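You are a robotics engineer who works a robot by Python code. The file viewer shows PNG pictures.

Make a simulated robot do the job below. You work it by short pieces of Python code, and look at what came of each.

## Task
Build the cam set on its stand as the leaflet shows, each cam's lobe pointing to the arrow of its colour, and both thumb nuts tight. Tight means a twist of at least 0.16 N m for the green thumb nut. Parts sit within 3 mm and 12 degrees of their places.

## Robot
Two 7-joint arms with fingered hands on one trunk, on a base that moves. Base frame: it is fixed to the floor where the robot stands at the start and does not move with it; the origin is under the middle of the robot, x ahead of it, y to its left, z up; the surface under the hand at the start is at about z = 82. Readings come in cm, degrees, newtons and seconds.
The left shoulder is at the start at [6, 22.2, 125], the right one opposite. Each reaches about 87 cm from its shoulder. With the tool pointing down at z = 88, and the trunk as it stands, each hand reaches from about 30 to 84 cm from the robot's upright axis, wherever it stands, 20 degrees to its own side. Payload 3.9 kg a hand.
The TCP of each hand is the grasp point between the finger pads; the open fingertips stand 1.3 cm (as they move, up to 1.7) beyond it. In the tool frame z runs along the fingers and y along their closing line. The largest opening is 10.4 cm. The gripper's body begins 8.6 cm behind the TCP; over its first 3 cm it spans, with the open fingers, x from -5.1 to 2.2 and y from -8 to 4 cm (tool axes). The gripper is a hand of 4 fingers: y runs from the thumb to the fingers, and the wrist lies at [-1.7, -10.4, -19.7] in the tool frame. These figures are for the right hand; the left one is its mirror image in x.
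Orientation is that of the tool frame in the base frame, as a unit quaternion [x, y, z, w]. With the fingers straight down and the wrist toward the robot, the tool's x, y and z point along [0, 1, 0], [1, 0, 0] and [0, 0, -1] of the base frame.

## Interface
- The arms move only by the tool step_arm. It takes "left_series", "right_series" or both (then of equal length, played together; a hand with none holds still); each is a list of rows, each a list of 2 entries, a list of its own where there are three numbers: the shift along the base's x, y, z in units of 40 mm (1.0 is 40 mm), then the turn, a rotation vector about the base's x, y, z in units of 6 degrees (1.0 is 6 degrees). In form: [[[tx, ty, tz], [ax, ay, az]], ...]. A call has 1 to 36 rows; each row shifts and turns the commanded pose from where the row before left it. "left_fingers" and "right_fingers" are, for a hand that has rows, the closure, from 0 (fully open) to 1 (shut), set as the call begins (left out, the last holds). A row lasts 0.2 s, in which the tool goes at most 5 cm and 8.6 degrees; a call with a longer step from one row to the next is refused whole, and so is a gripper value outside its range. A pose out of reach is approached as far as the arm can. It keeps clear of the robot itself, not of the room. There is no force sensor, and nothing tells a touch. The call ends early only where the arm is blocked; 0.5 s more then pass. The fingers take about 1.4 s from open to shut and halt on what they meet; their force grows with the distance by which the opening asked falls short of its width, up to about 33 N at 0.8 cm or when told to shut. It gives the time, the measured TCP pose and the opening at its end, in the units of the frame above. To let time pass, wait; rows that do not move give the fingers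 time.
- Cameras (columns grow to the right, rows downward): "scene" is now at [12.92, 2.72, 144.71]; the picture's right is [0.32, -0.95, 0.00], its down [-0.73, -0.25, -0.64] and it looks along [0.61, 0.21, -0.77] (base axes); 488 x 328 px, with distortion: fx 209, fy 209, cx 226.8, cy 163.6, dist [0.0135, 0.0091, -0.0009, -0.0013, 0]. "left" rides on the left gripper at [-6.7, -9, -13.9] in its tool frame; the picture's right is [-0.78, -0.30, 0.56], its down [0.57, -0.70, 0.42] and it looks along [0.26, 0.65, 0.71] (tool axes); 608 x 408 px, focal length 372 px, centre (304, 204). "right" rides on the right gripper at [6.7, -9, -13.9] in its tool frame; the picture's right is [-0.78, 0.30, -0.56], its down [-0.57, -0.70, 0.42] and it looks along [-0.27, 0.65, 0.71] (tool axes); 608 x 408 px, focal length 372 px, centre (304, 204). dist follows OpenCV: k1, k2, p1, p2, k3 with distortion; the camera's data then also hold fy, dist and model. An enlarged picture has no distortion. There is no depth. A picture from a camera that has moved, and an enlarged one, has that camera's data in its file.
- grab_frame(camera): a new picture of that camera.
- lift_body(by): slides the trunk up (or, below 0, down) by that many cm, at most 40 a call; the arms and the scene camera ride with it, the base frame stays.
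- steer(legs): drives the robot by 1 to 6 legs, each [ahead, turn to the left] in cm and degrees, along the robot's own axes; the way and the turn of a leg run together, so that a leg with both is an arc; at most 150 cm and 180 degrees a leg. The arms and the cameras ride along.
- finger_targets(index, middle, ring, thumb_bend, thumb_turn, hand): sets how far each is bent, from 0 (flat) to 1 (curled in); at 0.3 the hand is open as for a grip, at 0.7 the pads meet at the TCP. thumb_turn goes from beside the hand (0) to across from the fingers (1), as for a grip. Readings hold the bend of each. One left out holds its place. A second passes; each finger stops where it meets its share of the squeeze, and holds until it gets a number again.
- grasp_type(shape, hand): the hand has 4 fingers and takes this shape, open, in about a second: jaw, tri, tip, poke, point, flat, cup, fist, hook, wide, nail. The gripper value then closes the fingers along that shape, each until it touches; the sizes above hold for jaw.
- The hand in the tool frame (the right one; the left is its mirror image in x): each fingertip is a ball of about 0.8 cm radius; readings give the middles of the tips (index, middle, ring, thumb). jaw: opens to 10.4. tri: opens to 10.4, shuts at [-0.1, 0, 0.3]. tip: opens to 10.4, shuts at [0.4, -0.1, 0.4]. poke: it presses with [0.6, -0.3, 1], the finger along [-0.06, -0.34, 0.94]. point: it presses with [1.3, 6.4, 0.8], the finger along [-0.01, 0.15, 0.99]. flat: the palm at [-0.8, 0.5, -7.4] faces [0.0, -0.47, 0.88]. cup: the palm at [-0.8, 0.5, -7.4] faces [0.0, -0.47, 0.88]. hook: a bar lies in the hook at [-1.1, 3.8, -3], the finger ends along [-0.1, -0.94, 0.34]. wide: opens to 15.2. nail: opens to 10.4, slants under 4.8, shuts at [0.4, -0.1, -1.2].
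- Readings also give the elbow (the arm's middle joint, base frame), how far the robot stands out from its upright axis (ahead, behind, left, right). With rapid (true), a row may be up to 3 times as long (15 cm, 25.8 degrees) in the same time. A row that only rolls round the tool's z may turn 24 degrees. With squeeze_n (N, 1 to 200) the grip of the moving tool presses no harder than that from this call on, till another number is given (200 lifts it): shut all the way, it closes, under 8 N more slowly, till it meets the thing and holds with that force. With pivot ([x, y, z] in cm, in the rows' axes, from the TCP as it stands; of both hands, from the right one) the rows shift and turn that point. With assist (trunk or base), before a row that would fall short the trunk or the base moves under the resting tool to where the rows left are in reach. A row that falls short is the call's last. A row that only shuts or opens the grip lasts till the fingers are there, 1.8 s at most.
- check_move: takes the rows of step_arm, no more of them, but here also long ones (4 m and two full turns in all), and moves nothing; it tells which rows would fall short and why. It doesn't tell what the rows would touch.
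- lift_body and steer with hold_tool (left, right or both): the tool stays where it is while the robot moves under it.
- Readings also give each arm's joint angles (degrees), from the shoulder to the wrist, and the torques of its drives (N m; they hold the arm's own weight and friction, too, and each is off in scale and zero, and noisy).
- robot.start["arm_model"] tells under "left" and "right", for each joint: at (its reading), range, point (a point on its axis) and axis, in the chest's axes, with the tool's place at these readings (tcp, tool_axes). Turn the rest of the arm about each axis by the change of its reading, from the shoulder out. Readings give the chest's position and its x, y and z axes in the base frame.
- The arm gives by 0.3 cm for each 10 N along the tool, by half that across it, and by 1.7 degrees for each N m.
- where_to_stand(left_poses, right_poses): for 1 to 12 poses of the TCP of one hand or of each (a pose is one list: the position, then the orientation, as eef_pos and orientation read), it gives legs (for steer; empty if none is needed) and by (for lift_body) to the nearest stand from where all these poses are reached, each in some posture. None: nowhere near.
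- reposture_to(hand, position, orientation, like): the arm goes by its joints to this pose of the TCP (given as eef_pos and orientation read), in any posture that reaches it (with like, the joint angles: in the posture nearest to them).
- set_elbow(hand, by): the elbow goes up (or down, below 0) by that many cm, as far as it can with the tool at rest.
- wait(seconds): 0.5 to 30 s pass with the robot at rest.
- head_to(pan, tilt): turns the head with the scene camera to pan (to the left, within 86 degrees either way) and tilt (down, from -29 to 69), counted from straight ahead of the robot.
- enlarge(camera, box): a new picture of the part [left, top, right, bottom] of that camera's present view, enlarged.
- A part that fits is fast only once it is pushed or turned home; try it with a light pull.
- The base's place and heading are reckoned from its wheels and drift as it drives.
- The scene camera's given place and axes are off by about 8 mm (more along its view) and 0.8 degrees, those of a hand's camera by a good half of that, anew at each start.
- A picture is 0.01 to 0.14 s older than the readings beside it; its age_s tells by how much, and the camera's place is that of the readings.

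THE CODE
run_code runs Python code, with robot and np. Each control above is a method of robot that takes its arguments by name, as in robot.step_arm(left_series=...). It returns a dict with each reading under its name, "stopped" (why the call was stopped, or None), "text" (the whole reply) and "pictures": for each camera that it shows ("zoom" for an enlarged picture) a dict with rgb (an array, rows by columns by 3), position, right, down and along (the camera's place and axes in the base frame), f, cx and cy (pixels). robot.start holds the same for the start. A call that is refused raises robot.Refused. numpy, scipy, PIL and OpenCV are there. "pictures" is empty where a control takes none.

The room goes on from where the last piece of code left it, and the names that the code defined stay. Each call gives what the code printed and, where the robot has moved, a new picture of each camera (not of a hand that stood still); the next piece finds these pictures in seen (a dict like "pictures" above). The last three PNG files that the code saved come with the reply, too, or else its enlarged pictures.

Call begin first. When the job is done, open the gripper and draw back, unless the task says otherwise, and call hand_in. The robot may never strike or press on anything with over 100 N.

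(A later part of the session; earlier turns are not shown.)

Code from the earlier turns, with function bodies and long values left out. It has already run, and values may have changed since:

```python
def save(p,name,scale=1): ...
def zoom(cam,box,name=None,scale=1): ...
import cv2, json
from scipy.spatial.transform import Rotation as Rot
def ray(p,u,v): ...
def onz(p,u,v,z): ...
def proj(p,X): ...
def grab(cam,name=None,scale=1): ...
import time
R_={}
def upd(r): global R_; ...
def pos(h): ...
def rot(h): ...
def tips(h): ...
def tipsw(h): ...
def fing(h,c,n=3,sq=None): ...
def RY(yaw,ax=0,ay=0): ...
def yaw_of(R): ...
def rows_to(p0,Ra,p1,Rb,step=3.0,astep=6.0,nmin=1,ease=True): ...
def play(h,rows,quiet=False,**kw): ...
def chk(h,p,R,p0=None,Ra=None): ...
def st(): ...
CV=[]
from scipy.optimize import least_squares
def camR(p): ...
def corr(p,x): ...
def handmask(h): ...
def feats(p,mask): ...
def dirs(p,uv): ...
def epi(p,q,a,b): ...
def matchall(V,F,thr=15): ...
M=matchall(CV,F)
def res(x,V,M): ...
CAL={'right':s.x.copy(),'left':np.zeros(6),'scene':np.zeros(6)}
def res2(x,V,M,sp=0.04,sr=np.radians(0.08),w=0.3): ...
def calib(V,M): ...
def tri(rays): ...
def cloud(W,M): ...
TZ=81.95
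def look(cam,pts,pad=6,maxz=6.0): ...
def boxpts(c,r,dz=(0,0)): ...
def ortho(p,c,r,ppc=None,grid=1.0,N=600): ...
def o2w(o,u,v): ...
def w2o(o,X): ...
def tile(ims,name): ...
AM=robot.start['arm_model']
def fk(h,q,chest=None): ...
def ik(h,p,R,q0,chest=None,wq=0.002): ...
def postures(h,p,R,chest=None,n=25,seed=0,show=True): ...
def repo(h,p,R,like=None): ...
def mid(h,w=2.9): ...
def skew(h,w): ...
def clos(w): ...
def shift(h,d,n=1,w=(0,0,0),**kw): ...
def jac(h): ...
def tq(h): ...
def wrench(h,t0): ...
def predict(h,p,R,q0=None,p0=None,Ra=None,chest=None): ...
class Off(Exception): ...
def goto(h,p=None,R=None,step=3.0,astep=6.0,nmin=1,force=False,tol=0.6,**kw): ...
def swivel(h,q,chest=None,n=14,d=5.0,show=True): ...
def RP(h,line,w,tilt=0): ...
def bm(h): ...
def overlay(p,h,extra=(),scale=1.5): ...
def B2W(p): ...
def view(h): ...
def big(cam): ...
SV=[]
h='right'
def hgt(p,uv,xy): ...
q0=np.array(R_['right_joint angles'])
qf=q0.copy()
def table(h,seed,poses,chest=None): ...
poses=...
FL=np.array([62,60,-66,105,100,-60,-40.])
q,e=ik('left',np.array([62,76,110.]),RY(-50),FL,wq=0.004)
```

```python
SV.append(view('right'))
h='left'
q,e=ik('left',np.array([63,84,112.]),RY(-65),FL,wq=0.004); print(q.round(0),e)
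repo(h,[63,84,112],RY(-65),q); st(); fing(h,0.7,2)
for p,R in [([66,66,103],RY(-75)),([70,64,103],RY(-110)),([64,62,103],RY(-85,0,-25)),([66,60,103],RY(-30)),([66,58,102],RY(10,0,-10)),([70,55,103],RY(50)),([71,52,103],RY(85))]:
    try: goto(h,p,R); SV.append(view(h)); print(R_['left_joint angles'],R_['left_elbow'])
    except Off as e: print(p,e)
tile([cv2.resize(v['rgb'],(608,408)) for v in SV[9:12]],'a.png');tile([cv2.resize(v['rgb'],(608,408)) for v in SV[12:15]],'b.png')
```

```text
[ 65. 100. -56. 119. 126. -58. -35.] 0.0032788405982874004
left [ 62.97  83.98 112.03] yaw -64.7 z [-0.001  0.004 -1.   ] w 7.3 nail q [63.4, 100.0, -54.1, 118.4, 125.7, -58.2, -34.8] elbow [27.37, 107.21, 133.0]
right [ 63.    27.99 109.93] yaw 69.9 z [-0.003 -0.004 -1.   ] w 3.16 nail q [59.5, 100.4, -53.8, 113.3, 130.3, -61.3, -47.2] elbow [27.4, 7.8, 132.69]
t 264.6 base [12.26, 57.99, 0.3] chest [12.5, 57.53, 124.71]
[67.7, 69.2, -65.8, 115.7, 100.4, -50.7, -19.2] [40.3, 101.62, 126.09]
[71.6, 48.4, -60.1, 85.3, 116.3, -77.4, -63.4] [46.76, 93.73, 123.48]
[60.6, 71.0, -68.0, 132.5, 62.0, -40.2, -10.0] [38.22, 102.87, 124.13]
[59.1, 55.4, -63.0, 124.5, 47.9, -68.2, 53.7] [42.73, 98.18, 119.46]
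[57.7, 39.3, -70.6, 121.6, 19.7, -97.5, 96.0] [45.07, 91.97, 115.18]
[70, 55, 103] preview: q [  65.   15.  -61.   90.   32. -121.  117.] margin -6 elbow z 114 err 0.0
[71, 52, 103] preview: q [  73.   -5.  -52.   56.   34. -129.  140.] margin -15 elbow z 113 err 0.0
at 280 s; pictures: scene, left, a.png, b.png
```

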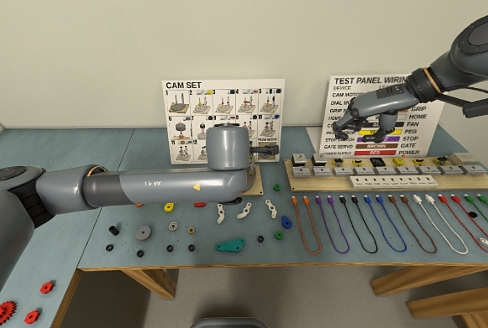

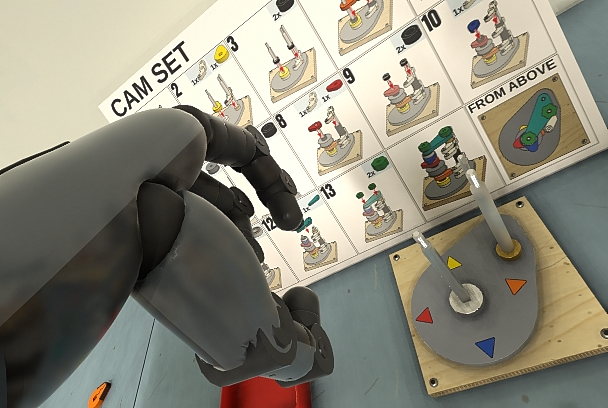

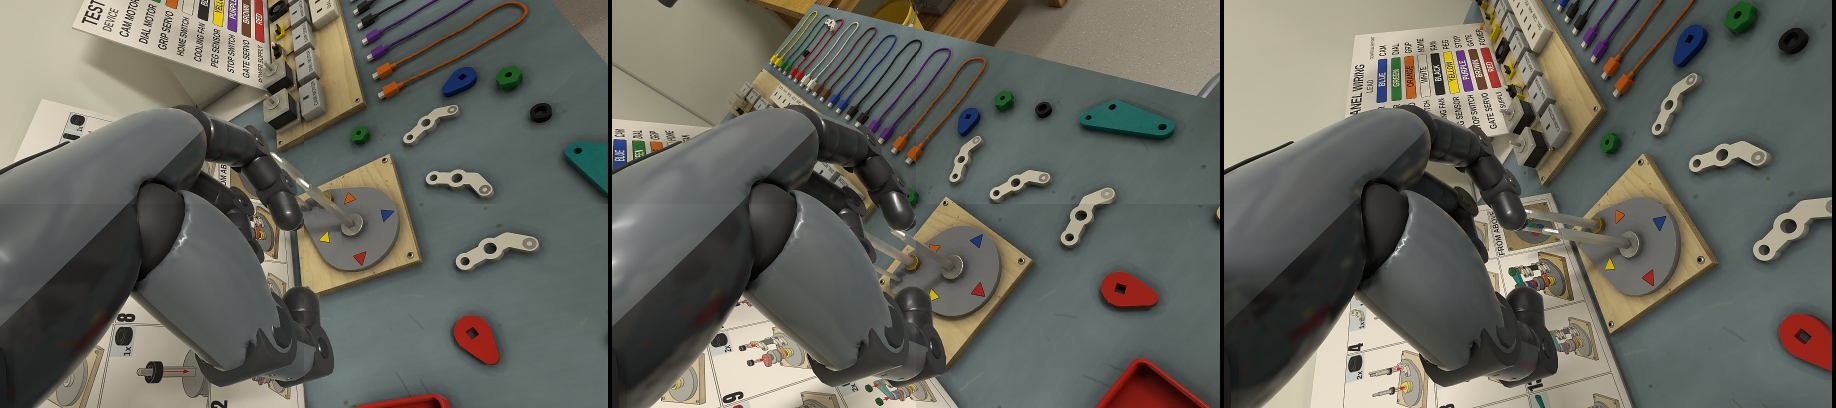

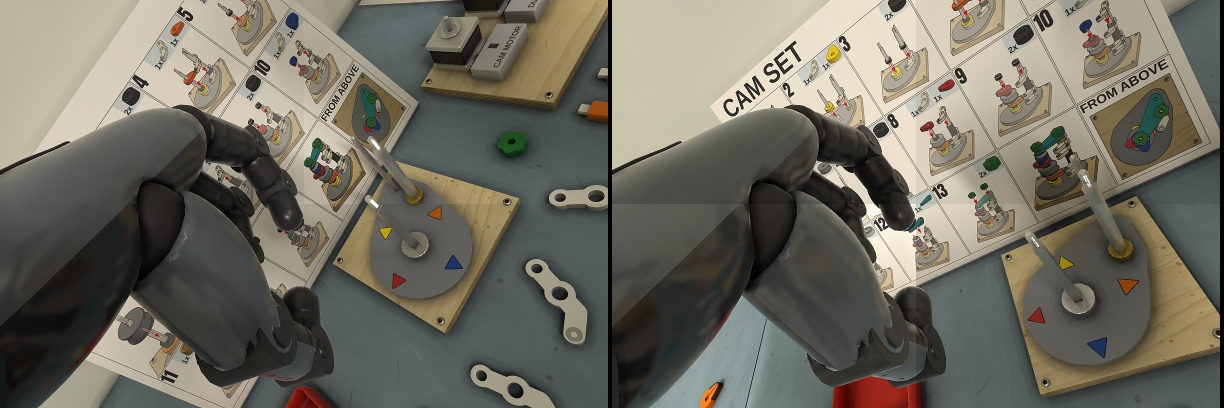

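```python
goto('left',[64,68,108],RY(-30)); goto('left',[62,86,110],RY(-60))
upd(robot.head_to(pan=-3,tilt=50))
sc=zoom('scene',[150,70,330,280]); sc['cam']='scene'; SV.append(sc)
COL={'y':((20,35),120,110),'o':((7,19),140,110),'r':((-8,5),130,70),'b':((105,125),120,45)}
def colmask(rgb,k):
    hsv=cv2.cvtColor(np.ascontiguousarray(rgb),cv2.COLOR_RGB2HSV).astype(int); (a,b),s_,v_=COL[k]
    H=hsv[...,0]; H=np.where(H>160,H-180,H)
    return (H>=a)&(H<=b)&(hsv[...,1]>s_)&(hsv[...,2]>v_)
TRI={'y':np.array([74.0,53.5,TZ+1.8]),'o':np.array([70.5,50,TZ+1.8]),'r':np.array([70.5,57.1,TZ+1.8]),'b':np.array([66.9,53.5,TZ+1.8])}
def findtri(p,k,r=1.8,dbg=None):
    uv=proj(p,TRI[k]); H,W=p['rgb'].shape[:2]
    if not(0<uv[0]<W and 0<uv[1]<H) or (TRI[k]-p['position'])@p['along']<0: return None
    o=ortho(p,TRI[k],r,grid=0,N=180); m=colmask(o['raw'],k).astype('uint8')
    n,lab,stt,cen=cv2.connectedComponentsWithStats(m)
    if dbg is not None: dbg.append(o['raw'])
    if n<2: return None
    i=1+np.argmax(stt[1:,4]); A=stt[i,4]/o['ppc']**2
    pts=np.argwhere(lab==i)[:,::-1].astype('float32'); at,T=cv2.minEnclosingTriangle(pts[:,None])
    X=o2w(o,cen[i][0]+.5,cen[i][1]+.5)
    return dict(uv=proj(p,X),X=X,A=A,fill=stt[i,4]/max(at,1),T=np.array([o2w(o,a+.5,b+.5) for a,b in T[:,0]]))
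for i,v in enumerate(SV):
    p=corr(v,CAL[v['cam']]); s_=''
    for k in 'yorb':
        t=findtri(p,k); s_+=' %s:'%k+('none' if t is None else '%s A%.2f f%.2f'%(t['X'][:2].round(2),t['A'],t['fill']))
    print(i,v['cam'],s_)
```

```text
0 right  y:[74.37 53.44] A1.16 f0.90 o:[70.62 49.64] A1.04 f0.93 r:[70.57 57.13] A1.06 f0.96 b:[66.84 53.36] A0.91 f0.93
1 right  y:[74.27 53.58] A1.00 f0.97 o:[70.52 49.78] A0.93 f0.98 r:[70.47 57.3 ] A1.10 f0.97 b:[66.73 53.52] A1.00 f0.96
2 right  y:[74.15 53.63] A0.66 f0.80 o:[70.58 49.81] A0.93 f0.98 r:[70.39 57.4 ] A0.76 f0.82 b:[66.81 53.55] A0.99 f0.98
3 right  y:[74.48 53.52] A1.03 f0.94 o:[70.72 49.7 ] A0.95 f1.00 r:[70.66 57.25] A1.07 f0.96 b:[66.91 53.44] A1.01 f0.97
4 right  y:[74.14 53.59] A0.34 f0.93 o:[70.47 49.47] A0.95 f1.00 r:[70.42 57.01] A1.04 f0.95 b:[66.67 53.21] A1.02 f0.97
5 right  y:[74.33 53.41] A0.95 f1.00 o:[70.6  49.64] A0.91 f1.00 r:[70.56 57.15] A0.99 f1.00 b:[66.84 53.38] A0.99 f1.00
6 right  y:[74.23 53.48] A0.96 f1.00 o:[70.47 49.67] A0.88 f0.96 r:[70.45 57.2 ] A0.97 f1.01 b:[66.71 53.41] A1.01 f1.00
7 right  y:[74.1  53.34] A0.95 f0.98 o:[70.35 49.55] A0.92 f0.98 r:[70.32 57.07] A0.99 f0.98 b:[66.58 53.29] A0.99 f0.98
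8 right  y:[74.34 53.5 ] A1.04 f0.92 o:[70.6  49.72] A0.93 f0.94 r:[70.55 57.19] A1.06 f0.95 b:[66.83 53.42] A0.93 f0.96
9 left  y:[74.56 52.63] A0.96 f0.97 o:[70.8  48.87] A0.90 f0.94 r:[70.77 56.4 ] A1.00 f0.92 b:[67.02 52.64] A1.03 f0.95
10 left  y:[74.05 52.57] A0.75 f0.80 o:[70.25 48.75] A0.59 f0.77 r:[70.4  56.34] A0.97 f0.95 b:[66.63 52.55] A1.00 f0.96
11 left  y:[74.65 52.64] A0.96 f0.94 o:[70.86 48.9 ] A0.91 f0.97 r:[70.86 56.44] A0.99 f0.94 b:[67.08 52.69] A1.00 f0.95
12 left  y:[75.   53.12] A0.93 f0.97 o:[71.23 49.35] A0.90 f1.01 r:[71.22 56.87] A0.94 f1.00 b:[67.46 53.11] A0.96 f1.00
13 left  y:[75.08 53.55] A0.80 f0.89 o:[71.27 49.84] A0.87 f1.00 r:[71.28 57.38] A0.96 f0.99 b:[67.5  53.61] A0.94 f1.00
14 scene  y:[73.07 53.55] A0.21 f0.51 o:[69.28 49.54] A0.74 f0.75 r:[69.19 57.03] A0.86 f0.82 b:[65.53 53.21] A0.64 f0.73
at 285 s; pictures: scene, left, 442_zoom.png
```

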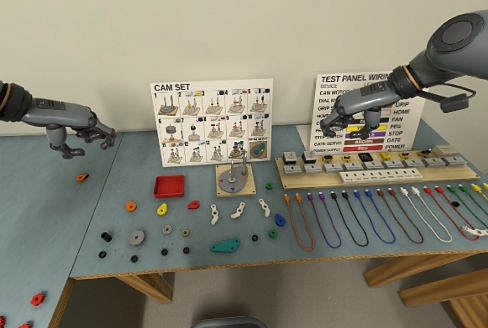

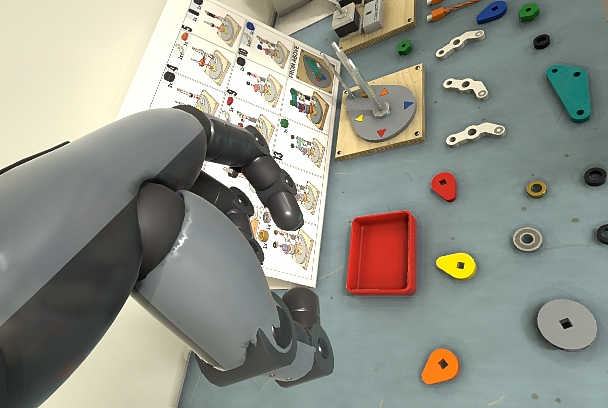

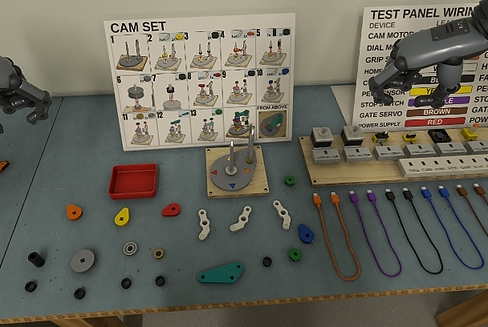

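```python
OBS=[]
for i,v in enumerate(SV[:14]):
    p=corr(v,CAL[v['cam']])
    for k in 'yorb':
        t=findtri(p,k)
        if t and t['fill']>0.89 and t['A']>0.85: OBS.append((i,k,t['uv']))
FS=[feats(v,None if v['cam']=='scene' else handmask(v['cam'])) for v in SV]
Vc=[corr(v,CAL[v['cam']]) for v in SV]
MS=matchall(Vc,FS,thr=35); print([(i,j,len(a)) for i,j,a,b in MS])
def sub(M,n=80):
    rs=np.random.RandomState(0); out=[]
    for i,j,a,b in M:
        k=rs.permutation(len(a))[:n]; out.append((i,j,a[k],b[k]))
    return out
MS2=sub(MS); MC2=sub(M,60)
for v in CV: v['cam']='right'
ALL=SV+CV; off=len(SV); MA=MS2+[(i+off,j+off,a,b) for i,j,a,b in MC2]
CI={'right':0,'left':1,'scene':2}
def unpack(x):
    W=[corr(corr(v,x[6*CI[v['cam']]:6*CI[v['cam']]+6]),x[30+6*k:36+6*k]) for k,v in enumerate(ALL)]
    return W,dict(zip('yorb',x[18:30].reshape(4,3)))
def resj(x,fs):
    W,T=unpack(x)
    e=np.concatenate([epi(W[i],W[j],a,b) for i,j,a,b in MA])
    e=np.sign(e)*np.sqrt(np.log1p((e/fs)**2))*0.8
    t=np.concatenate([(proj(W[i],T[k])-uv)/0.4 for i,k,uv in OBS]); t=np.sign(t)*np.sqrt(np.log1p((t/(fs*4))**2))*fs*4
    pr=(x[30:].reshape(-1,6)/np.r_[[0.04]*3,[np.radians(0.08)]*3]).ravel()
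    m=(x[:18].reshape(3,6)/np.r_[[0.6]*3,[np.radians(0.6)]*3]).ravel()
    return np.r_[e,t,pr,m]
x0=np.r_[CAL['right'],np.zeros(12),np.concatenate([TRI[k] for k in 'yorb']),np.zeros(6*len(ALL))]
xs=np.r_[np.tile([1,1,1,.02,.02,.02],3),np.ones(12),np.tile([1,1,1,.02,.02,.02],len(ALL))]
t0=time.time()
for fs in (3,0.5):
    sj=least_squares(resj,x0,args=(fs,),x_scale=xs,max_nfev=12); x0=sj.x; print(time.time()-t0,sj.cost)
    if time.time()-t0>50: break
sd=np.sqrt(np.diag(np.linalg.inv(sj.jac.T@sj.jac)))
for k,i in CI.items(): print(k,x0[6*i:6*i+3].round(3),np.degrees(x0[6*i+3:6*i+6]).round(3),sd[6*i:6*i+3].round(3),np.degrees(sd[6*i+3:6*i+6]).round(3))
W,T=unpack(x0); print(T)
print(np.array([np.linalg.norm(proj(W[i],T[k])-uv) for i,k,uv in OBS]).round(1))
X=x0[30:].reshape(-1,6).copy(); X[:,3:]=np.degrees(X[:,3:]); print(X[:15].round(2))
```

```text
[(0, 1, 51), (0, 2, 27), (0, 3, 55), (0, 4, 17), (0, 8, 47), (0, 9, 11), (0, 10, 12), (0, 11, 15), (0, 12, 14), (0, 14, 16), (1, 2, 40), (1, 3, 78), (1, 4, 26), (1, 8, 118), (1, 9, 23), (1, 10, 15), (1, 11, 15), (1, 12, 28), (1, 13, 42), (1, 14, 13), (2, 3, 35), (2, 4, 13), (2, 8, 37), (2, 9, 11), (2, 10, 12), (2, 11, 13), (2, 12, 13), (3, 4, 41), (3, 5, 32), (3, 6, 11), (3, 8, 49), (3, 9, 14), (3, 11, 30), (3, 12, 34), (3, 13, 24), (3, 14, 11), (4, 5, 435), (4, 6, 143), (4, 7, 59), (4, 8, 35), (4, 9, 34), (4, 10, 15), (4, 11, 56), (4, 12, 214), (4, 13, 229), (4, 14, 69), (5, 6, 261), (5, 7, 83), (5, 8, 11), (5, 9, 53), (5, 11, 63), (5, 12, 210), (5, 13, 212), (5, 14, 50), (6, 7, 226), (6, 9, 140), (6, 10, 16), (6, 11, 46), (6, 12, 138), (6, 13, 128), (6, 14, 15), (7, 8, 27), (7, 9, 15), (7, 10, 26), (7, 11, 11), (7, 12, 49), (7, 13, 41), (8, 9, 15), (8, 10, 17), (8, 11, 12), (8, 12, 22), (8, 13, 37), (8, 14, 24), (9, 10, 42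), (9, 11, 141), (9, 12, 42), (9, 13, 15), (9, 14, 16), (10, 11, 31), (10, 14, 17), (11, 12, 57), (11, 13, 13), (12, 13, 151), (12, 14, 43), (13, 14, 42)]
64.16945242881775 901.8922665037555
right [ 0.142  0.041 -0.342] [0.042 0.055 0.064] [0.063 0.053 0.077] [0.076 0.07  0.088]
left [ 0.005  0.181 -0.492] [-0.316  0.272 -0.198] [0.067 0.078 0.081] [0.105 0.087 0.107]
scene [-0.069 -0.175  0.688] [ 0.684 -0.018  0.639] [0.308 0.207 0.277] [0.171 0.242 0.167]
{'y': array([74.21384737, 53.41637702, 84.0700888 ]), 'o': array([70.4876414 , 49.65353283, 84.06073778]), 'r': array([70.46454917, 57.13308928, 84.05087767]), 'b': array([66.74224303, 53.37754261, 84.05121318])}
[0.1 0.  0.1 0.1 0.1 0.  0.1 0.2 0.  0.1 0.1 0.2 0.2 0.2 0.2 0.3 0.4 0.2
 0.2 0.1 0.4 0.2 0.4 0.2 0.1 0.1 0.1 0.3 0.1 0.1 0.2 0.1 0.1 0.1 0.2 0.1
 0.1 0.1 0.  0.1 0.2 0.1 0.1 0.1 0.1 0.  0.1 0.1 0.1 0.1]
[[ 0.01 -0.01  0.    0.07  0.02  0.  ]
 [ 0.02  0.03  0.01 -0.09  0.05 -0.01]
 [-0.02  0.01 -0.01 -0.01 -0.07 -0.  ]
 [-0.   -0.01  0.01 -0.03 -0.    0.02]
 [-0.04 -0.06  0.09  0.08 -0.09  0.01]
 [ 0.02  0.02 -0.05  0.03  0.05 -0.07]
 [ 0.03  0.01  0.01  0.01  0.09  0.03]
 [-0.02  0.   -0.04 -0.02 -0.06  0.02]
 [-0.01 -0.   -0.03  0.05 -0.01  0.  ]
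 [-0.01  0.01  0.01 -0.   -0.02  0.01]
 [ 0.02 -0.02  0.    0.    0.05 -0.02]
 [-0.02 -0.03  0.01  0.05 -0.01 -0.07]
 [ 0.03  0.01 -0.01 -0.01  0.01  0.05]
 [-0.02  0.02 -0.02 -0.03 -0.03  0.03]
 [-0.   -0.    0.    0.01 -0.    0.01]]
at 285 s; pictures: none, as the robot has not moved
```

```python
for k,i in CI.items(): CAL[k]=x0[6*i:6*i+6].copy()
TRI={k:v.copy() for k,v in T.items()}; WS=W[:15]
def side(p,c,r,rz=None,N=400,grid=0.5,az=None):
    """vertical plane through c, facing the camera; u to the camera's right"""
    c=np.array(c,float); rz=rz or r; ppc=N/(2*r); Nh=int(round(2*rz*ppc))
    d=c[:2]-np.array(p['position'])[:2]; d/=np.linalg.norm(d); e=np.array([d[1],-d[0],0])
    a=(np.arange(N)+.5-N/2)/ppc; b=(np.arange(Nh)+.5-Nh/2)/ppc
    X=c+a[None,:,None]*e-b[:,None,None]*np.array([0,0,1.])
    uv=(proj(p,X.reshape(-1,3))-.5).reshape(Nh,N,2).astype('float32')
    im=cv2.remap(np.asarray(p['rgb']),uv[...,0],uv[...,1],cv2.INTER_CUBIC); raw=im.copy()
    if grid:
        g=im.copy()
        for z in np.arange(np.ceil((c[2]-rz)/grid),np.floor((c[2]+rz)/grid)+1)*grid:
            v=int(round(Nh/2-(z-c[2])*ppc-.5)); cv2.line(g,(0,v),(N,v),(255,255,0),1)
            for q in (im,g): cv2.putText(q,'%g'%round(z,2),(2,v-2),0,0.4,(255,255,0),1)
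        for s_ in np.arange(-np.floor(r/grid),np.floor(r/grid)+1)*grid:
            u=int(round(N/2+s_*ppc-.5)); cv2.line(g,(u,0),(u,Nh),(255,0,0) if abs(s_)<1e-6 else (255,255,0),1)
        im=cv2.addWeighted(im,.65,g,.35,0)
    return dict(rgb=im,raw=raw,c=c,e=e,d=np.r_[d,0],ppc=ppc,N=N,Nh=Nh)
S=np.array([70.477,53.395]); PP=np.array([73.4,48.8]); Q=np.array([75.75,49.3])
tile([ortho(WS[i],[73.5,51,84.06],5.5,N=600) for i in (7,6)],'a.png')
tile([side(WS[i],[*S,93.8],1,2.0,N=240) for i in (3,8,5,7,12,13)],'b.png')
tile([side(WS[i],[*PP,93.8],1,2.0,N=240) for i in (3,8,5,7,12,13)],'c.png')
for i in (3,8,5,7,12,13): print(i,side(WS[i],[*S,93.8],1)['e'].round(2),side(WS[i],[*PP,93.8],1)['e'].round(2))
```

```text
3 [ 0.64 -0.77  0.  ] [ 0.46 -0.89  0.  ]
8 [ 0.88 -0.47  0.  ] [ 0.81 -0.59  0.  ]
5 [-0.37 -0.93  0.  ] [-0.5  -0.87  0.  ]
7 [-0.78  0.63  0.  ] [-0.93  0.36  0.  ]
12 [-0.31 -0.95  0.  ] [-0.46 -0.89  0.  ]
13 [ 0.24 -0.97  0.  ] [-0.05 -1.    0.  ]
at 285 s; pictures: a.png, b.png, c.png
```

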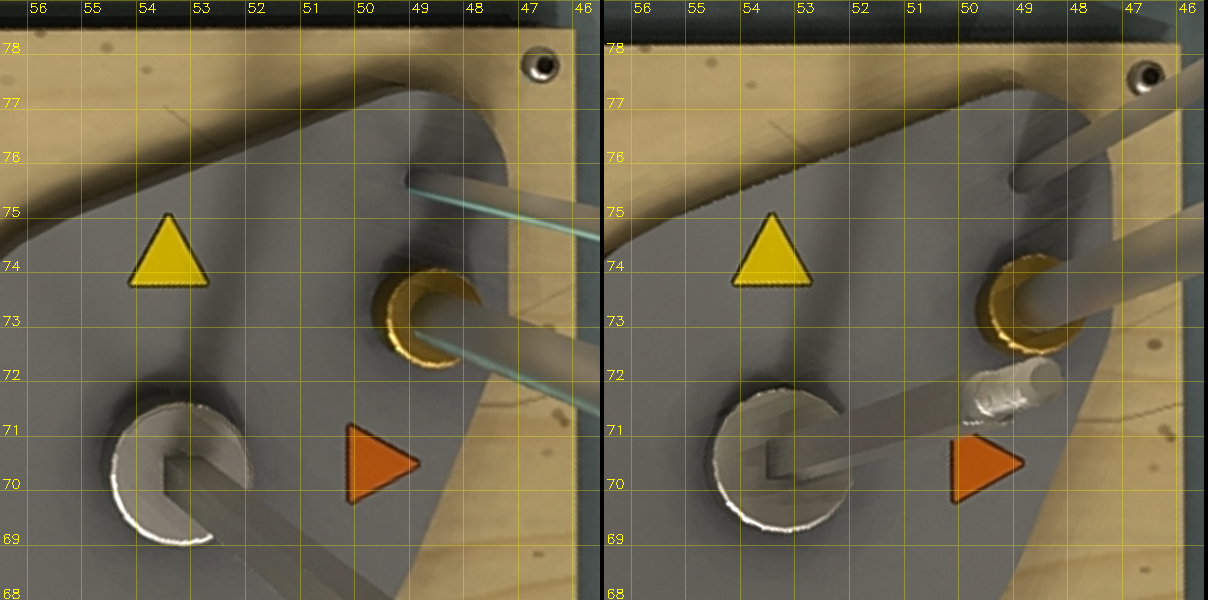

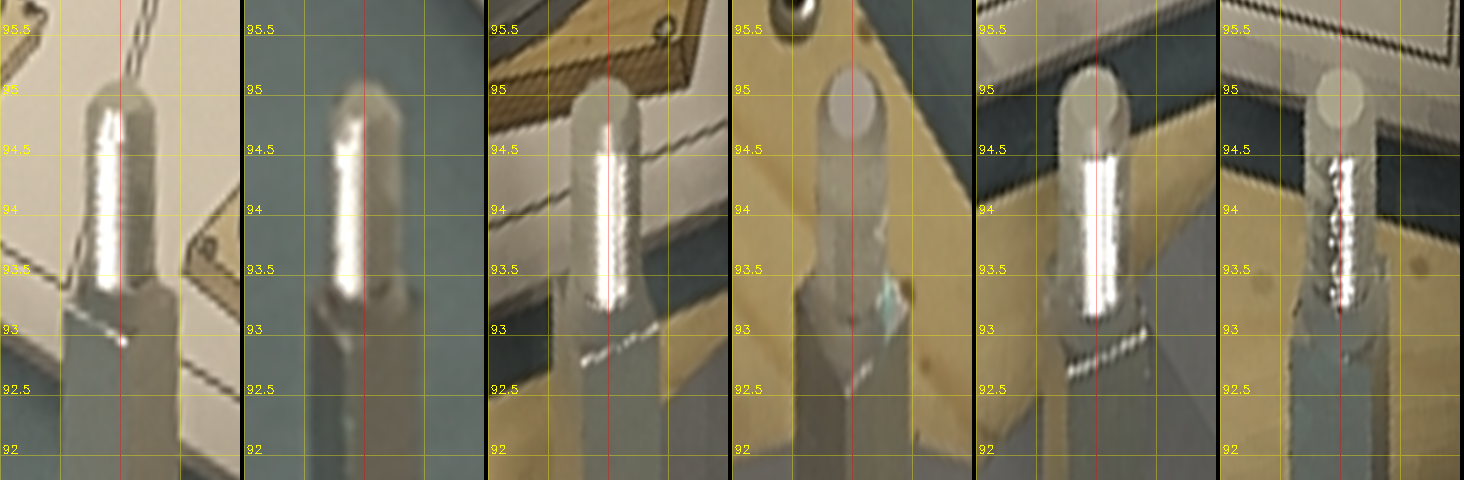

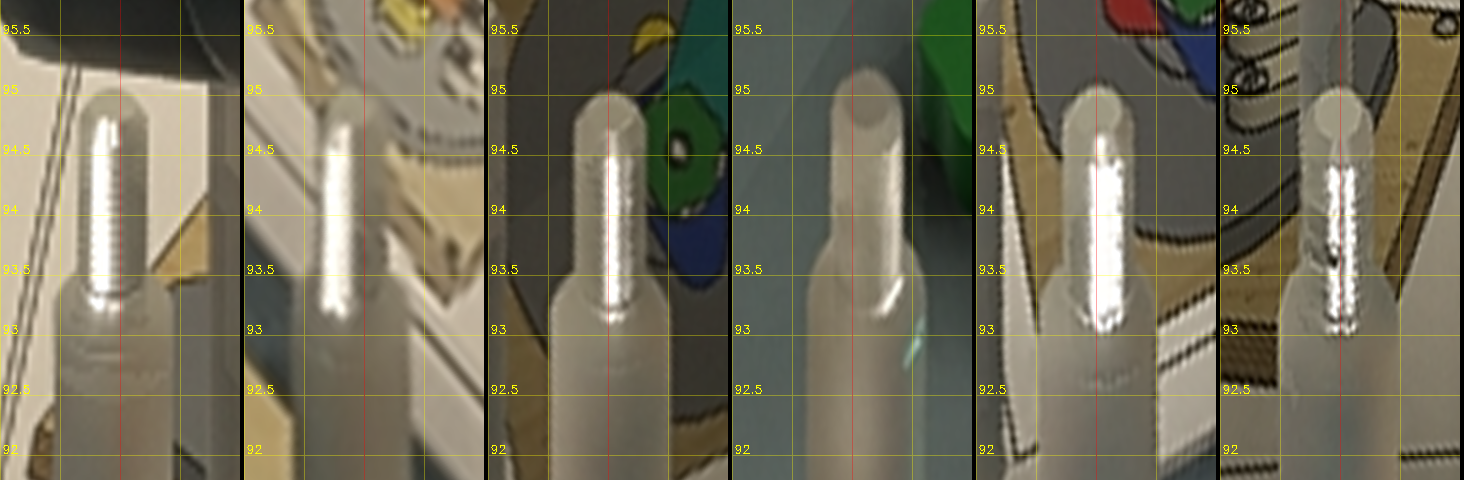

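```python
PP=np.array([73.29,48.825]); Q=np.array([75.6,48.87])
tile([side(WS[i],[*Q,93.8],1,2.0,N=240) for i in (4,8,5,7,6,12)],'b.png')
for i in (4,8,5,7,6,12): print(i,side(WS[i],[*Q,93.8],1)['e'].round(2))
tile([side(WS[i],[*S,85],2,2.0,N=360) for i in (3,8)]+[side(WS[i],[*PP,85],2,2.0,N=360) for i in (3,8)],'c.png')
pl=look('left',boxpts([55,68,TZ],12)); pr=look('right',boxpts([55,50,TZ],12))
tile([ortho(pl,[55,74,TZ+0.7],14,grid=2,N=700),ortho(pr,[55,50,TZ+0.7],14,grid=2,N=700)],'a.png')
```

```text
4 [-0.25 -0.97  0.  ]
8 [ 0.78 -0.63  0.  ]
5 [-0.45 -0.89  0.  ]
7 [-0.97  0.23  0.  ]
6 [-0.87 -0.49  0.  ]
12 [-0.42 -0.91  0.  ]
at 285 s; pictures: b.png, c.png, a.png
```

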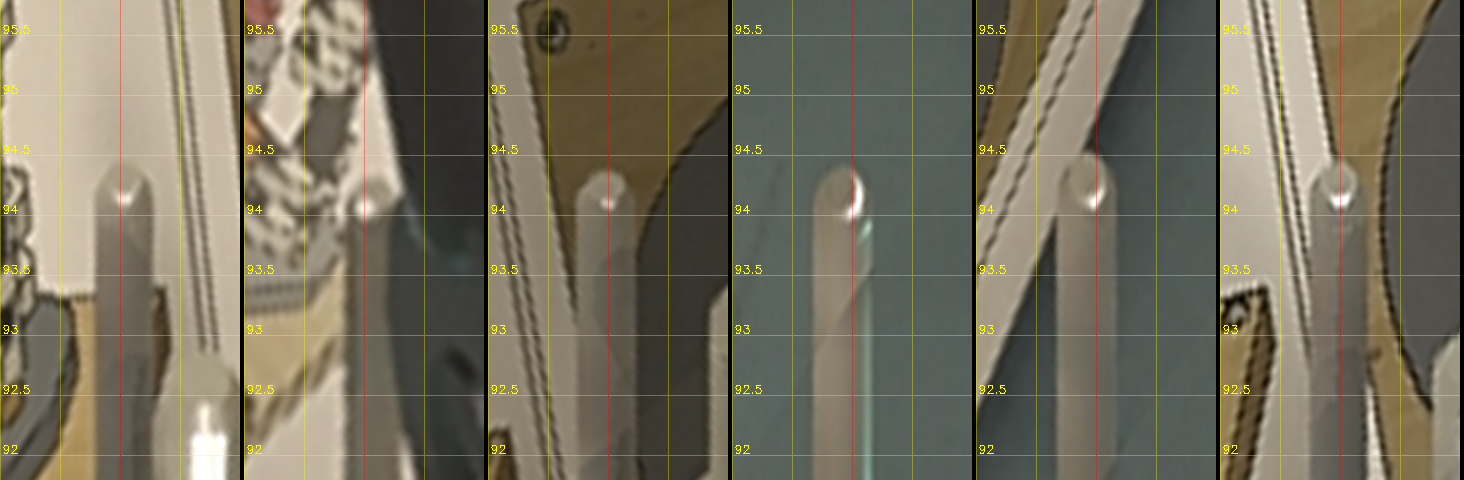

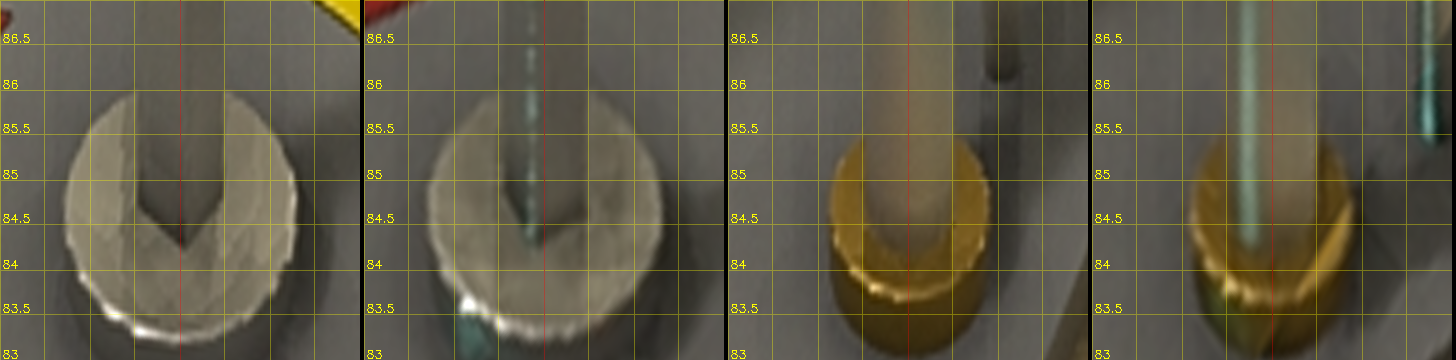

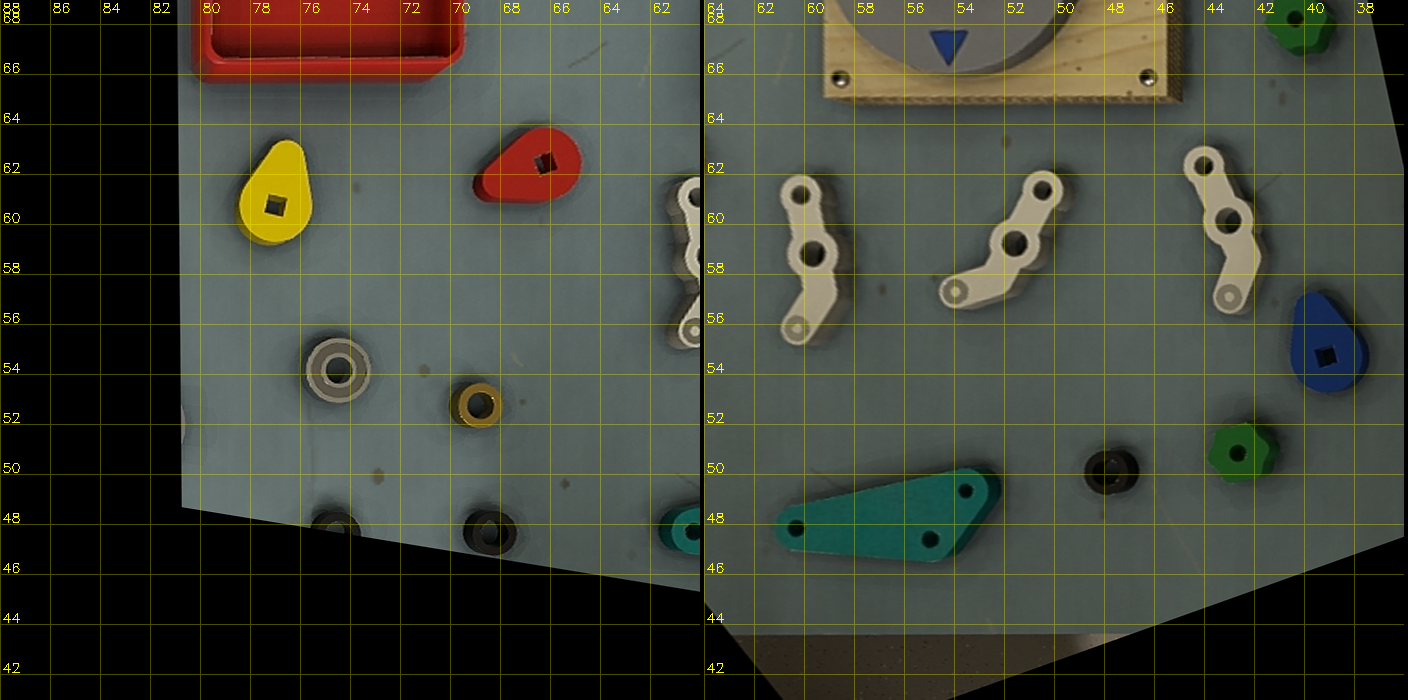

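```python
Q=np.array([75.685,48.83])
tile([ortho(WS[i],[58.8,60,TZ+0.8],3.8,N=600) for i in (3,9)],'a.png')
tile([ortho(WS[i],[50.1,47.8,TZ+0.8],1.5,N=300,grid=.5) for i in (1,2,9,10)],'b.png')
tile([ortho(WS[i],[48.5,56.8,TZ+0.7],5,N=600) for i in (2,10)],'c.png')
print([WS[i]['position'].round(1) for i in (1,2,3,9,10)])
```

```text
[array([ 55.2,  34.9, 118.3]), array([ 66.8,  31.1, 117.2]), array([ 51.2,  37.2, 112.9]), array([ 57. ,  73.4, 117.2]), array([ 66.9,  75.1, 117.2])]
at 285 s; pictures: a.png, b.png, c.png
```

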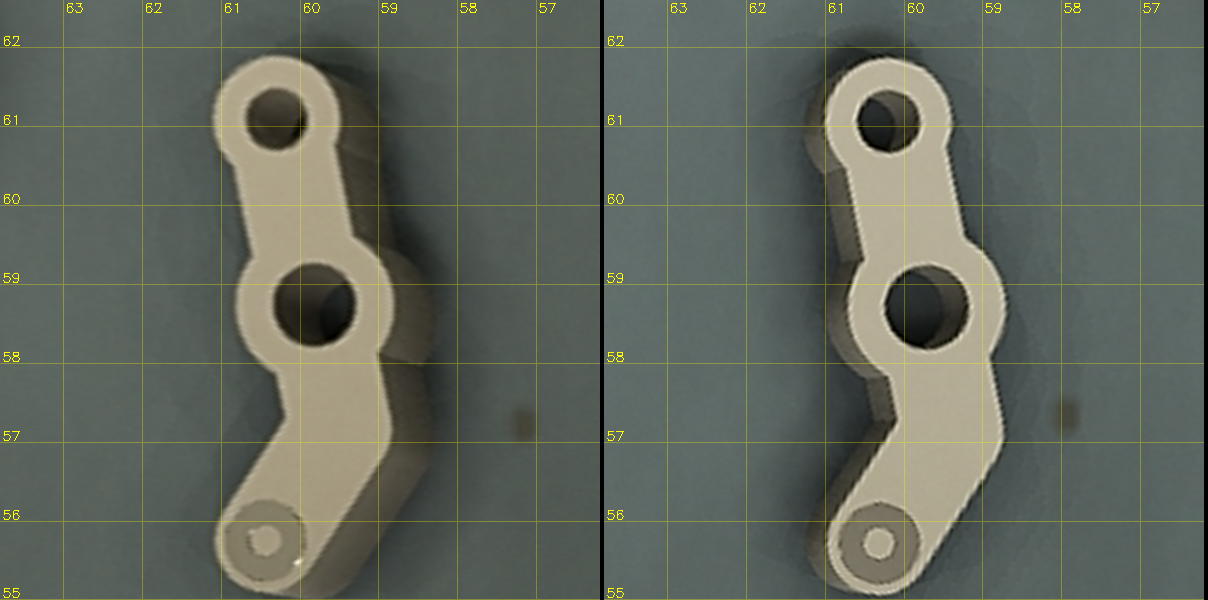

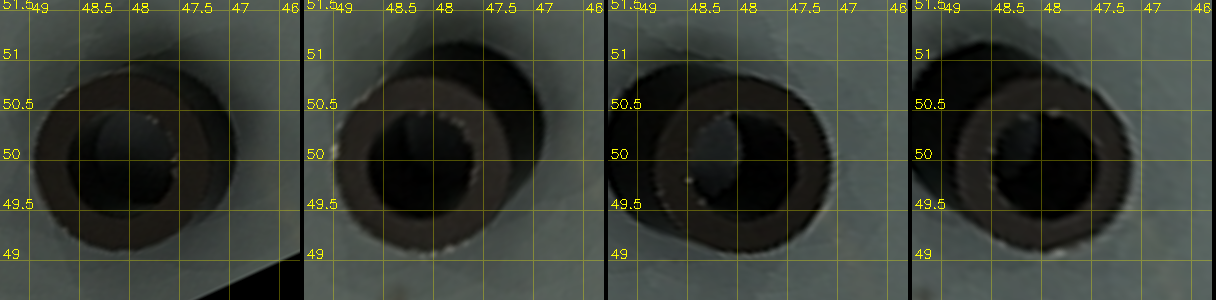

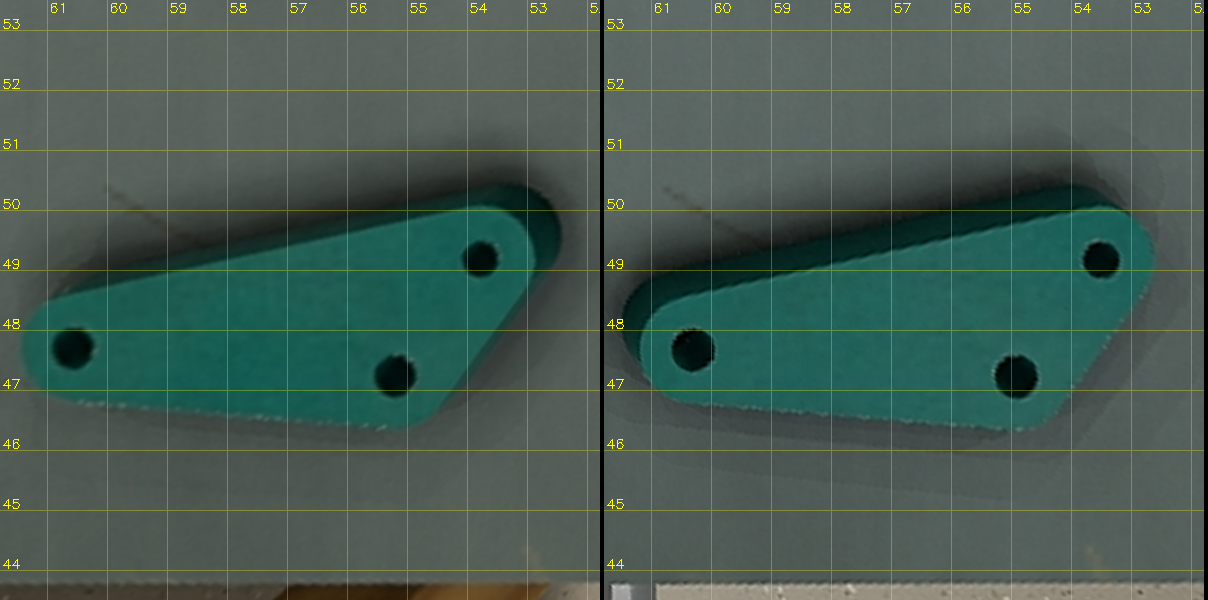

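```python
TZ=82.04
from scipy.ndimage import map_coordinates, gaussian_filter1d
from scipy.spatial import ConvexHull
def circ(c,r,n=None,sgn=1):
    n=n or max(16,int(2*np.pi*r/0.09)); a=np.arange(n)*2*np.pi/n; u=np.c_[np.cos(a),np.sin(a)]
    return np.array(c)+r*u, sgn*u
def poly(P,sgn=1,ds=0.09,trim=0.06):
    X=[];Nn=[]
    for a,b in zip(P,np.roll(P,-1,0)):
        L=np.linalg.norm(b-a); t=(b-a)/L
        for s_ in np.arange(trim,L-trim+1e-6,ds): X.append(a+t*s_); Nn.append(sgn*np.array([t[1],-t[0]]))
    return np.array(X),np.array(Nn)
def hull(cs):
    a=np.arange(720)*np.pi/360; u=np.c_[np.cos(a),np.sin(a)]
    k=np.argmax([u@np.array(c[:2])+c[2] for c in cs],0); P=np.array([np.array(cs[i][:2])+cs[i][2]*v for i,v in zip(k,u)])
    P=np.vstack([P,P[:1]]); s_=np.r_[0,np.cumsum(np.linalg.norm(np.diff(P,axis=0),axis=1))]
    q=np.arange(0,s_[-1],0.09); f=lambda q:np.c_[np.interp(q%s_[-1],s_,P[:,0]),np.interp(q%s_[-1],s_,P[:,1])]
    t=f(q+0.02)-f(q-0.02); t/=np.linalg.norm(t,axis=1)[:,None]
    return f(q),np.c_[t[:,1],-t[:,0]]
def sq(a): return poly(np.array([[1,1],[-1,1],[-1,-1],[1,-1.]])*a/2,-1,ds=0.05)
def cat(L): return np.vstack([a for a,b in L]),np.vstack([b for a,b in L])
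def lever_out():
    def sdseg(X,a,b,r):
        a=np.array(a);b=np.array(b); t=np.clip((X-a)@(b-a)/max((b-a)@(b-a),1e-9),0,1); return np.linalg.norm(X-a-t[:,None]*(b-a),axis=1)-r
    prim=[((0,0),(0,0),1.0),((2.4,0),(2.4,0),0.8),((2.4,0),(-1.6,0),0.65),((-1.6,0),(-2.81,1.18),0.65)]
    out=[]
    for i,(a,b,r) in enumerate(prim):
        X,Nn=hull([(*a,r),(*b,r)]); ok=np.ones(len(X),bool)
        for j,p_ in enumerate(prim):
            if j!=i: ok&=sdseg(X,*p_)>0.03
        out.append((X[ok],Nn[ok]))
    return cat(out)
def nut_out():
    a=np.arange(90)*2*np.pi/90; r=1.165+0.085*np.cos(6*a); X=r[:,None]*np.c_[np.cos(a),np.sin(a)]
    t=np.roll(X,-1,0)-np.roll(X,1,0); t/=np.linalg.norm(t,axis=1)[:,None]; return X,np.c_[t[:,1],-t[:,0]]
def ring(ro,ri,t): return dict(out=circ((0,0),ro),holes=circ((0,0),ri,sgn=-1),t=t,round=True)
MOD=dict(cam=dict(out=hull([(0,0,1.45),(2.0,0,0.65)]),holes=sq(0.74),t=0.8),
 lever=dict(out=lever_out(),holes=cat([circ((0,0),0.53,sgn=-1),circ((2.4,0),0.4,sgn=-1)]),t=0.8),
 sp=ring(0.88,0.535,0.9), long=ring(0.88,0.535,3.2), bush=ring(0.88,0.53,0.7), bear=ring(1.28,0.53,0.7),
 pulley=dict(out=circ((0,0),2.1),holes=sq(0.74),t=1.4),
 nut=dict(out=nut_out(),holes=circ((0,0),0.35,sgn=-1),t=1.0),
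 plate=dict(out=hull([(0,0,.9),(2.813,-4.57,.9),(5.208,-4.565,.9)]),holes=cat([circ((0,0),.35,sgn=-1),circ((2.813,-4.57),.35,sgn=-1),circ((5.208,-4.565),.3,sgn=-1)]),t=0.8))
def mpts(m,c,R,p,bottom=True,scale=1.0):
    (Xo,No),(Xh,Nh)=m['out'],m['holes']; z=lambda X,v:np.c_[X,np.full(len(X),v)]
    X=np.vstack([z(Xo,0),z(Xh,0)]); Nn=np.vstack([z(No,0),z(Nh,0)])
    if bottom:
        Xb=z(Xo,-m['t']); v=np.array(p['position'])-(R.apply(Xb)+c); v/=np.linalg.norm(v,axis=1)[:,None]
        ok=(R.apply(z(No,0))*v).sum(1)>0.15
        X=np.vstack([X,Xb[ok]]); Nn=np.vstack([Nn,z(No,0)[ok]])
    return X,Nn
def edges(p,Xw,Nw,rng):
    uv=proj(p,Xw); tz=np.cross(p['_up'],Nw); t=proj(p,Xw+0.01*tz)-uv; t/=np.linalg.norm(t,axis=1)[:,None]
    n=np.c_[t[:,1],-t[:,0]]; ppc=p['f']/np.mean((Xw-p['position'])@p['along'])
    k=max(2.0,rng*ppc); s_=np.arange(-k-3,k+3.01,0.5)
    G=uv[:,None]+s_[None,:,None]*n[:,None]-0.5
    if '_g' not in p: p['_g']=cv2.GaussianBlur(np.sqrt(np.asarray(p['rgb'],'float32')+4),(0,0),0.8)
    V=np.stack([cv2.remap(p['_g'][...,i],G[...,0].astype('float32'),G[...,1].astype('float32'),cv2.INTER_LINEAR,borderMode=cv2.BORDER_REPLICATE) for i in range(3)],-1)
    g=np.linalg.norm(gaussian_filter1d(V,1.5,axis=1,order=1),axis=2)
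    pk=(g>=np.roll(g,1,1))&(g>=np.roll(g,-1,1))&(np.abs(s_)<=k)[None]
    sc=np.where(pk,np.sqrt(g)*np.exp(-0.5*(s_/(0.8*k))**2)[None],0); i=sc.argmax(1).clip(1,len(s_)-2); a=np.arange(len(i))
    den=g[a,i-1]-2*g[a,i]+g[a,i+1]; d=s_[i]+0.5*np.clip(0.5*(g[a,i-1]-g[a,i+1])/np.where(np.abs(den)>1e-9,den,-1),-1,1)
    H,W_=p['rgb'].shape[:2]; ok=(sc.max(1)>0)&(g[a,i]>0.04)&(uv>3).all(1)&(uv<[W_-3,H-3]).all(1)
    return uv+d[:,None]*n,n,ok,np.minimum(g[a,i]/0.25,1)**.5,ppc
def visible(p,Xw):
    ok=np.ones(len(Xw),bool); o=np.array(p['position']); d=Xw-o; L=np.linalg.norm(d,axis=1); d=d/L[:,None]
    for B,r in p.get('occ',[]):
        t=d@(B-o); ok&=~((np.linalg.norm(np.cross(d,B-o),axis=1)<r)&(t<L+0.5))
    return ok
def fit(m,views,c,R,dof='xyw',rngs=(0.25,0.12,0.06,0.04),bottom=True,prior=None):
    m=MOD[m] if isinstance(m,str) else m; c=np.array(c,float); c00=c.copy(); R00=R
    if m.get('round'): dof=dof.replace('w','')
    idx=['xyzuvw'.index(k) for k in dof]
    for rng in rngs:
        D=[]
        for p in views:
            X,Nn=mpts(m,c,R,p,bottom); Xw=R.apply(X)+c; p['_up']=R.apply([0,0,1])
            e,n,ok,w,ppc=edges(p,Xw,R.apply(Nn),rng); ok&=visible(p,Xw); D.append((p,X[ok],e[ok],n[ok],w[ok],ppc))
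        def f(y):
            x=np.zeros(6); x[idx]=y; R2=Rot.from_rotvec(x[3:])*R
            return np.concatenate([((proj(p,R2.apply(X)+c+x[:3])-e)*n).sum(1)/ppc*w for p,X,e,n,w,ppc in D])
        s_=least_squares(f,np.zeros(len(idx)),loss='cauchy',f_scale=max(rng/5,0.01))
        x=np.zeros(6); x[idx]=s_.x; c=c+x[:3]; R=Rot.from_rotvec(x[3:])*R
    return c,R,float(np.mean(np.abs(s_.fun)<0.02)),len(s_.fun)
def draw(p,m,c,R,scale=1.0,col=(255,0,255),im=None,crop=None):
    m=MOD[m] if isinstance(m,str) else m
    if im is None: im=cv2.resize(np.asarray(p['rgb']),None,fx=scale,fy=scale,interpolation=cv2.INTER_CUBIC)
    X,Nn=mpts(m,c,R,p); Xw=R.apply(X)+c
    for u,v in proj(p,Xw[visible(p,Xw)][::2])*scale: cv2.circle(im,(int(u),int(v)),1,col,-1)
    return im
def Rz(a): return Rot.from_euler('z',a,degrees=True)
def ang(R): 
    x=R.apply([1,0,0]); return np.degrees(np.arctan2(x[1],x[0]))
def tiltof(R): z=R.apply([0,0,1]); return np.degrees([z[0],z[1]])
def crop(p,c,r,N=400):
    uv=proj(p,c); k=r*p['f']/((c-p['position'])@p['along']); s_=N/(2*k)
    A=np.array([[s_,0,(0.5-uv[0])*s_+N/2-0.5],[0,s_,(0.5-uv[1])*s_+N/2-0.5]])
    q={k_:v for k_,v in p.items() if k_!='_g'}; q['rgb']=cv2.warpAffine(np.asarray(p['rgb']),A,(N,N),flags=cv2.INTER_CUBIC)
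    q['f']=p['f']*s_; q['cx']=(p['cx']-uv[0])*s_+N/2; q['cy']=(p['cy']-uv[1])*s_+N/2; return q
ims=[]
for m,c,a,vs in [('lever',[58.72,59.77,TZ+.8],11.5,(1,3,9,10)),('cam',[60.7,77.0,TZ+.8],-12,(0,1,3,8)),('sp',[49.97,48,TZ+.9],0,(1,2,9,10))]:
    c,R,q,n=fit(m,[WS[i] for i in vs],c,Rz(a),'xyzw'); print(m,c.round(3),round(ang(R),1),q,n)
    ims.append(draw(crop(WS[vs[1]],c,3.6 if m!='sp' else 2),m,c,R))
tile(ims,'a.png')
```

```text
lever [58.717 59.753 82.84 ] 11.4 0.7731871838111298 1186
cam [60.757 77.155 82.712] -13.6 0.4497816593886463 916
sp [49.984 48.05  82.857] 0.0 0.5082644628099173 484
at 285 s; pictures: a.png
```

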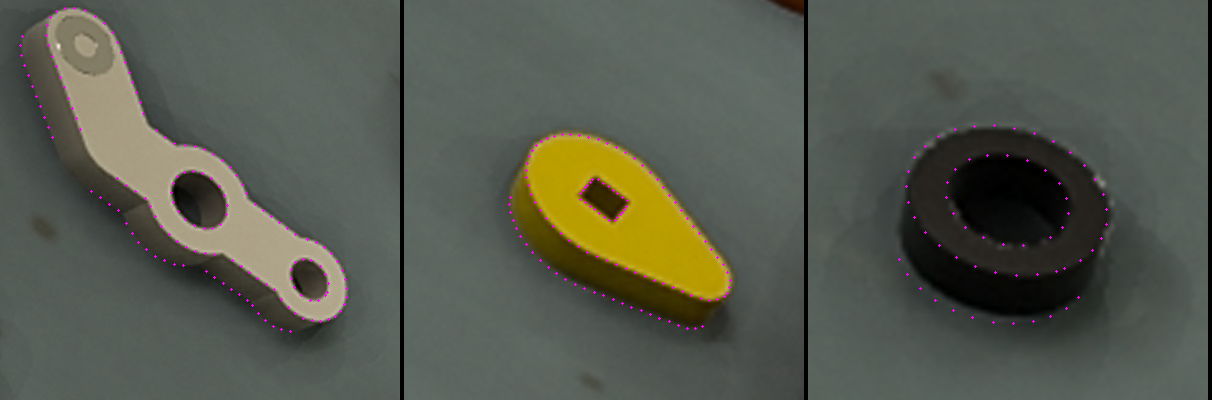

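```python
def fitshape(m,views,c,R,dof='xyzw',rngs=(0.2,0.12,0.06,0.04)):
    m=dict(MOD[m] if isinstance(m,str) else m); c=np.array(c,float); tot=np.zeros(3)
    if m.get('round'): dof=dof.replace('w','')
    idx=['xyzuvw'.index(k) for k in dof]
    for rng in rngs:
        D=[]
        for p in views:
            X,Nn=mpts(m,c,R,p); Xw=R.apply(X)+c; p['_up']=R.apply([0,0,1])
            kind=np.zeros(len(X),int); no,nh=len(m['out'][0]),len(m['holes'][0]); kind[no:no+nh]=1; kind[no+nh:]=2
            e,n,ok,w,ppc=edges(p,Xw,R.apply(Nn),rng); ok&=visible(p,Xw); D.append((p,X[ok],Nn[ok],kind[ok],e[ok],n[ok],w[ok],ppc))
        def f(y):
            x=np.zeros(6); x[idx]=y[3:]; R2=Rot.from_rotvec(x[3:])*R; out=[]
            for p,X,Nn,kind,e,n,w,ppc in D:
                X2=X+Nn*np.where(kind==1,-y[2],y[1])[:,None]-np.outer(kind==2,[0,0,y[0]])
                out.append(((proj(p,R2.apply(X2)+c+x[:3])-e)*n).sum(1)/ppc*w)
            return np.concatenate(out)
        s_=least_squares(f,np.zeros(len(idx)+3),loss='cauchy',f_scale=max(rng/5,0.01)); y=s_.x
        x=np.zeros(6); x[idx]=y[3:]; c=c+x[:3]; R=Rot.from_rotvec(x[3:])*R; tot+=y[:3]
        m['t']+=y[0]; m['out']=(m['out'][0]+m['out'][1]*y[1],m['out'][1]); m['holes']=(m['holes'][0]-m['holes'][1]*y[2],m['holes'][1])
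    print('c',c.round(3),'yaw %.1f'%ang(R),'t %.3f dOut %.3f dHole %.3f'%(m['t'],tot[1],tot[2]),'bottom %.3f'%(c[2]-m['t']),'q %.2f'%np.mean(np.abs(s_.fun)<0.02))
    return c,R,m
_=fitshape('lever',[WS[i] for i in (1,3,9,10,11)],[58.72,59.77,TZ+.8],Rz(11.5))
_=fitshape('cam',[WS[i] for i in (1,3,9,10,11)],[62.45,66.15,TZ+.7],Rz(112))
_=fitshape('cam',[WS[i] for i in (1,8,9,10,11)],[54.7,39.15,TZ+.7],Rz(17))
_=fitshape('sp',[WS[i] for i in (1,2,9,10)],[49.97,48,TZ+.8],Rz(0))
_=fitshape('plate',[WS[i] for i in (1,2,10,8)],[47.68,60.44,TZ+.8],Rz(-94.8+58.4))
```

```text
c [58.718 59.756 82.834] yaw 11.4 t 0.742 dOut -0.000 dHole -0.011 bottom 82.092 q 0.84
c [62.414 66.313 82.817] yaw 110.5 t 0.737 dOut -0.004 dHole 0.002 bottom 82.080 q 0.73
c [54.646 39.257 82.855] yaw 17.2 t 0.775 dOut -0.005 dHole 0.001 bottom 82.080 q 0.69
c [49.988 48.047 82.852] yaw 0.0 t 0.770 dOut -0.002 dHole -0.003 bottom 82.083 q 0.62
c [47.797 60.401 82.857] yaw -36.3 t 0.776 dOut -0.010 dHole -0.018 bottom 82.081 q 0.51
at 285 s; pictures: none, as the robot has not moved
```

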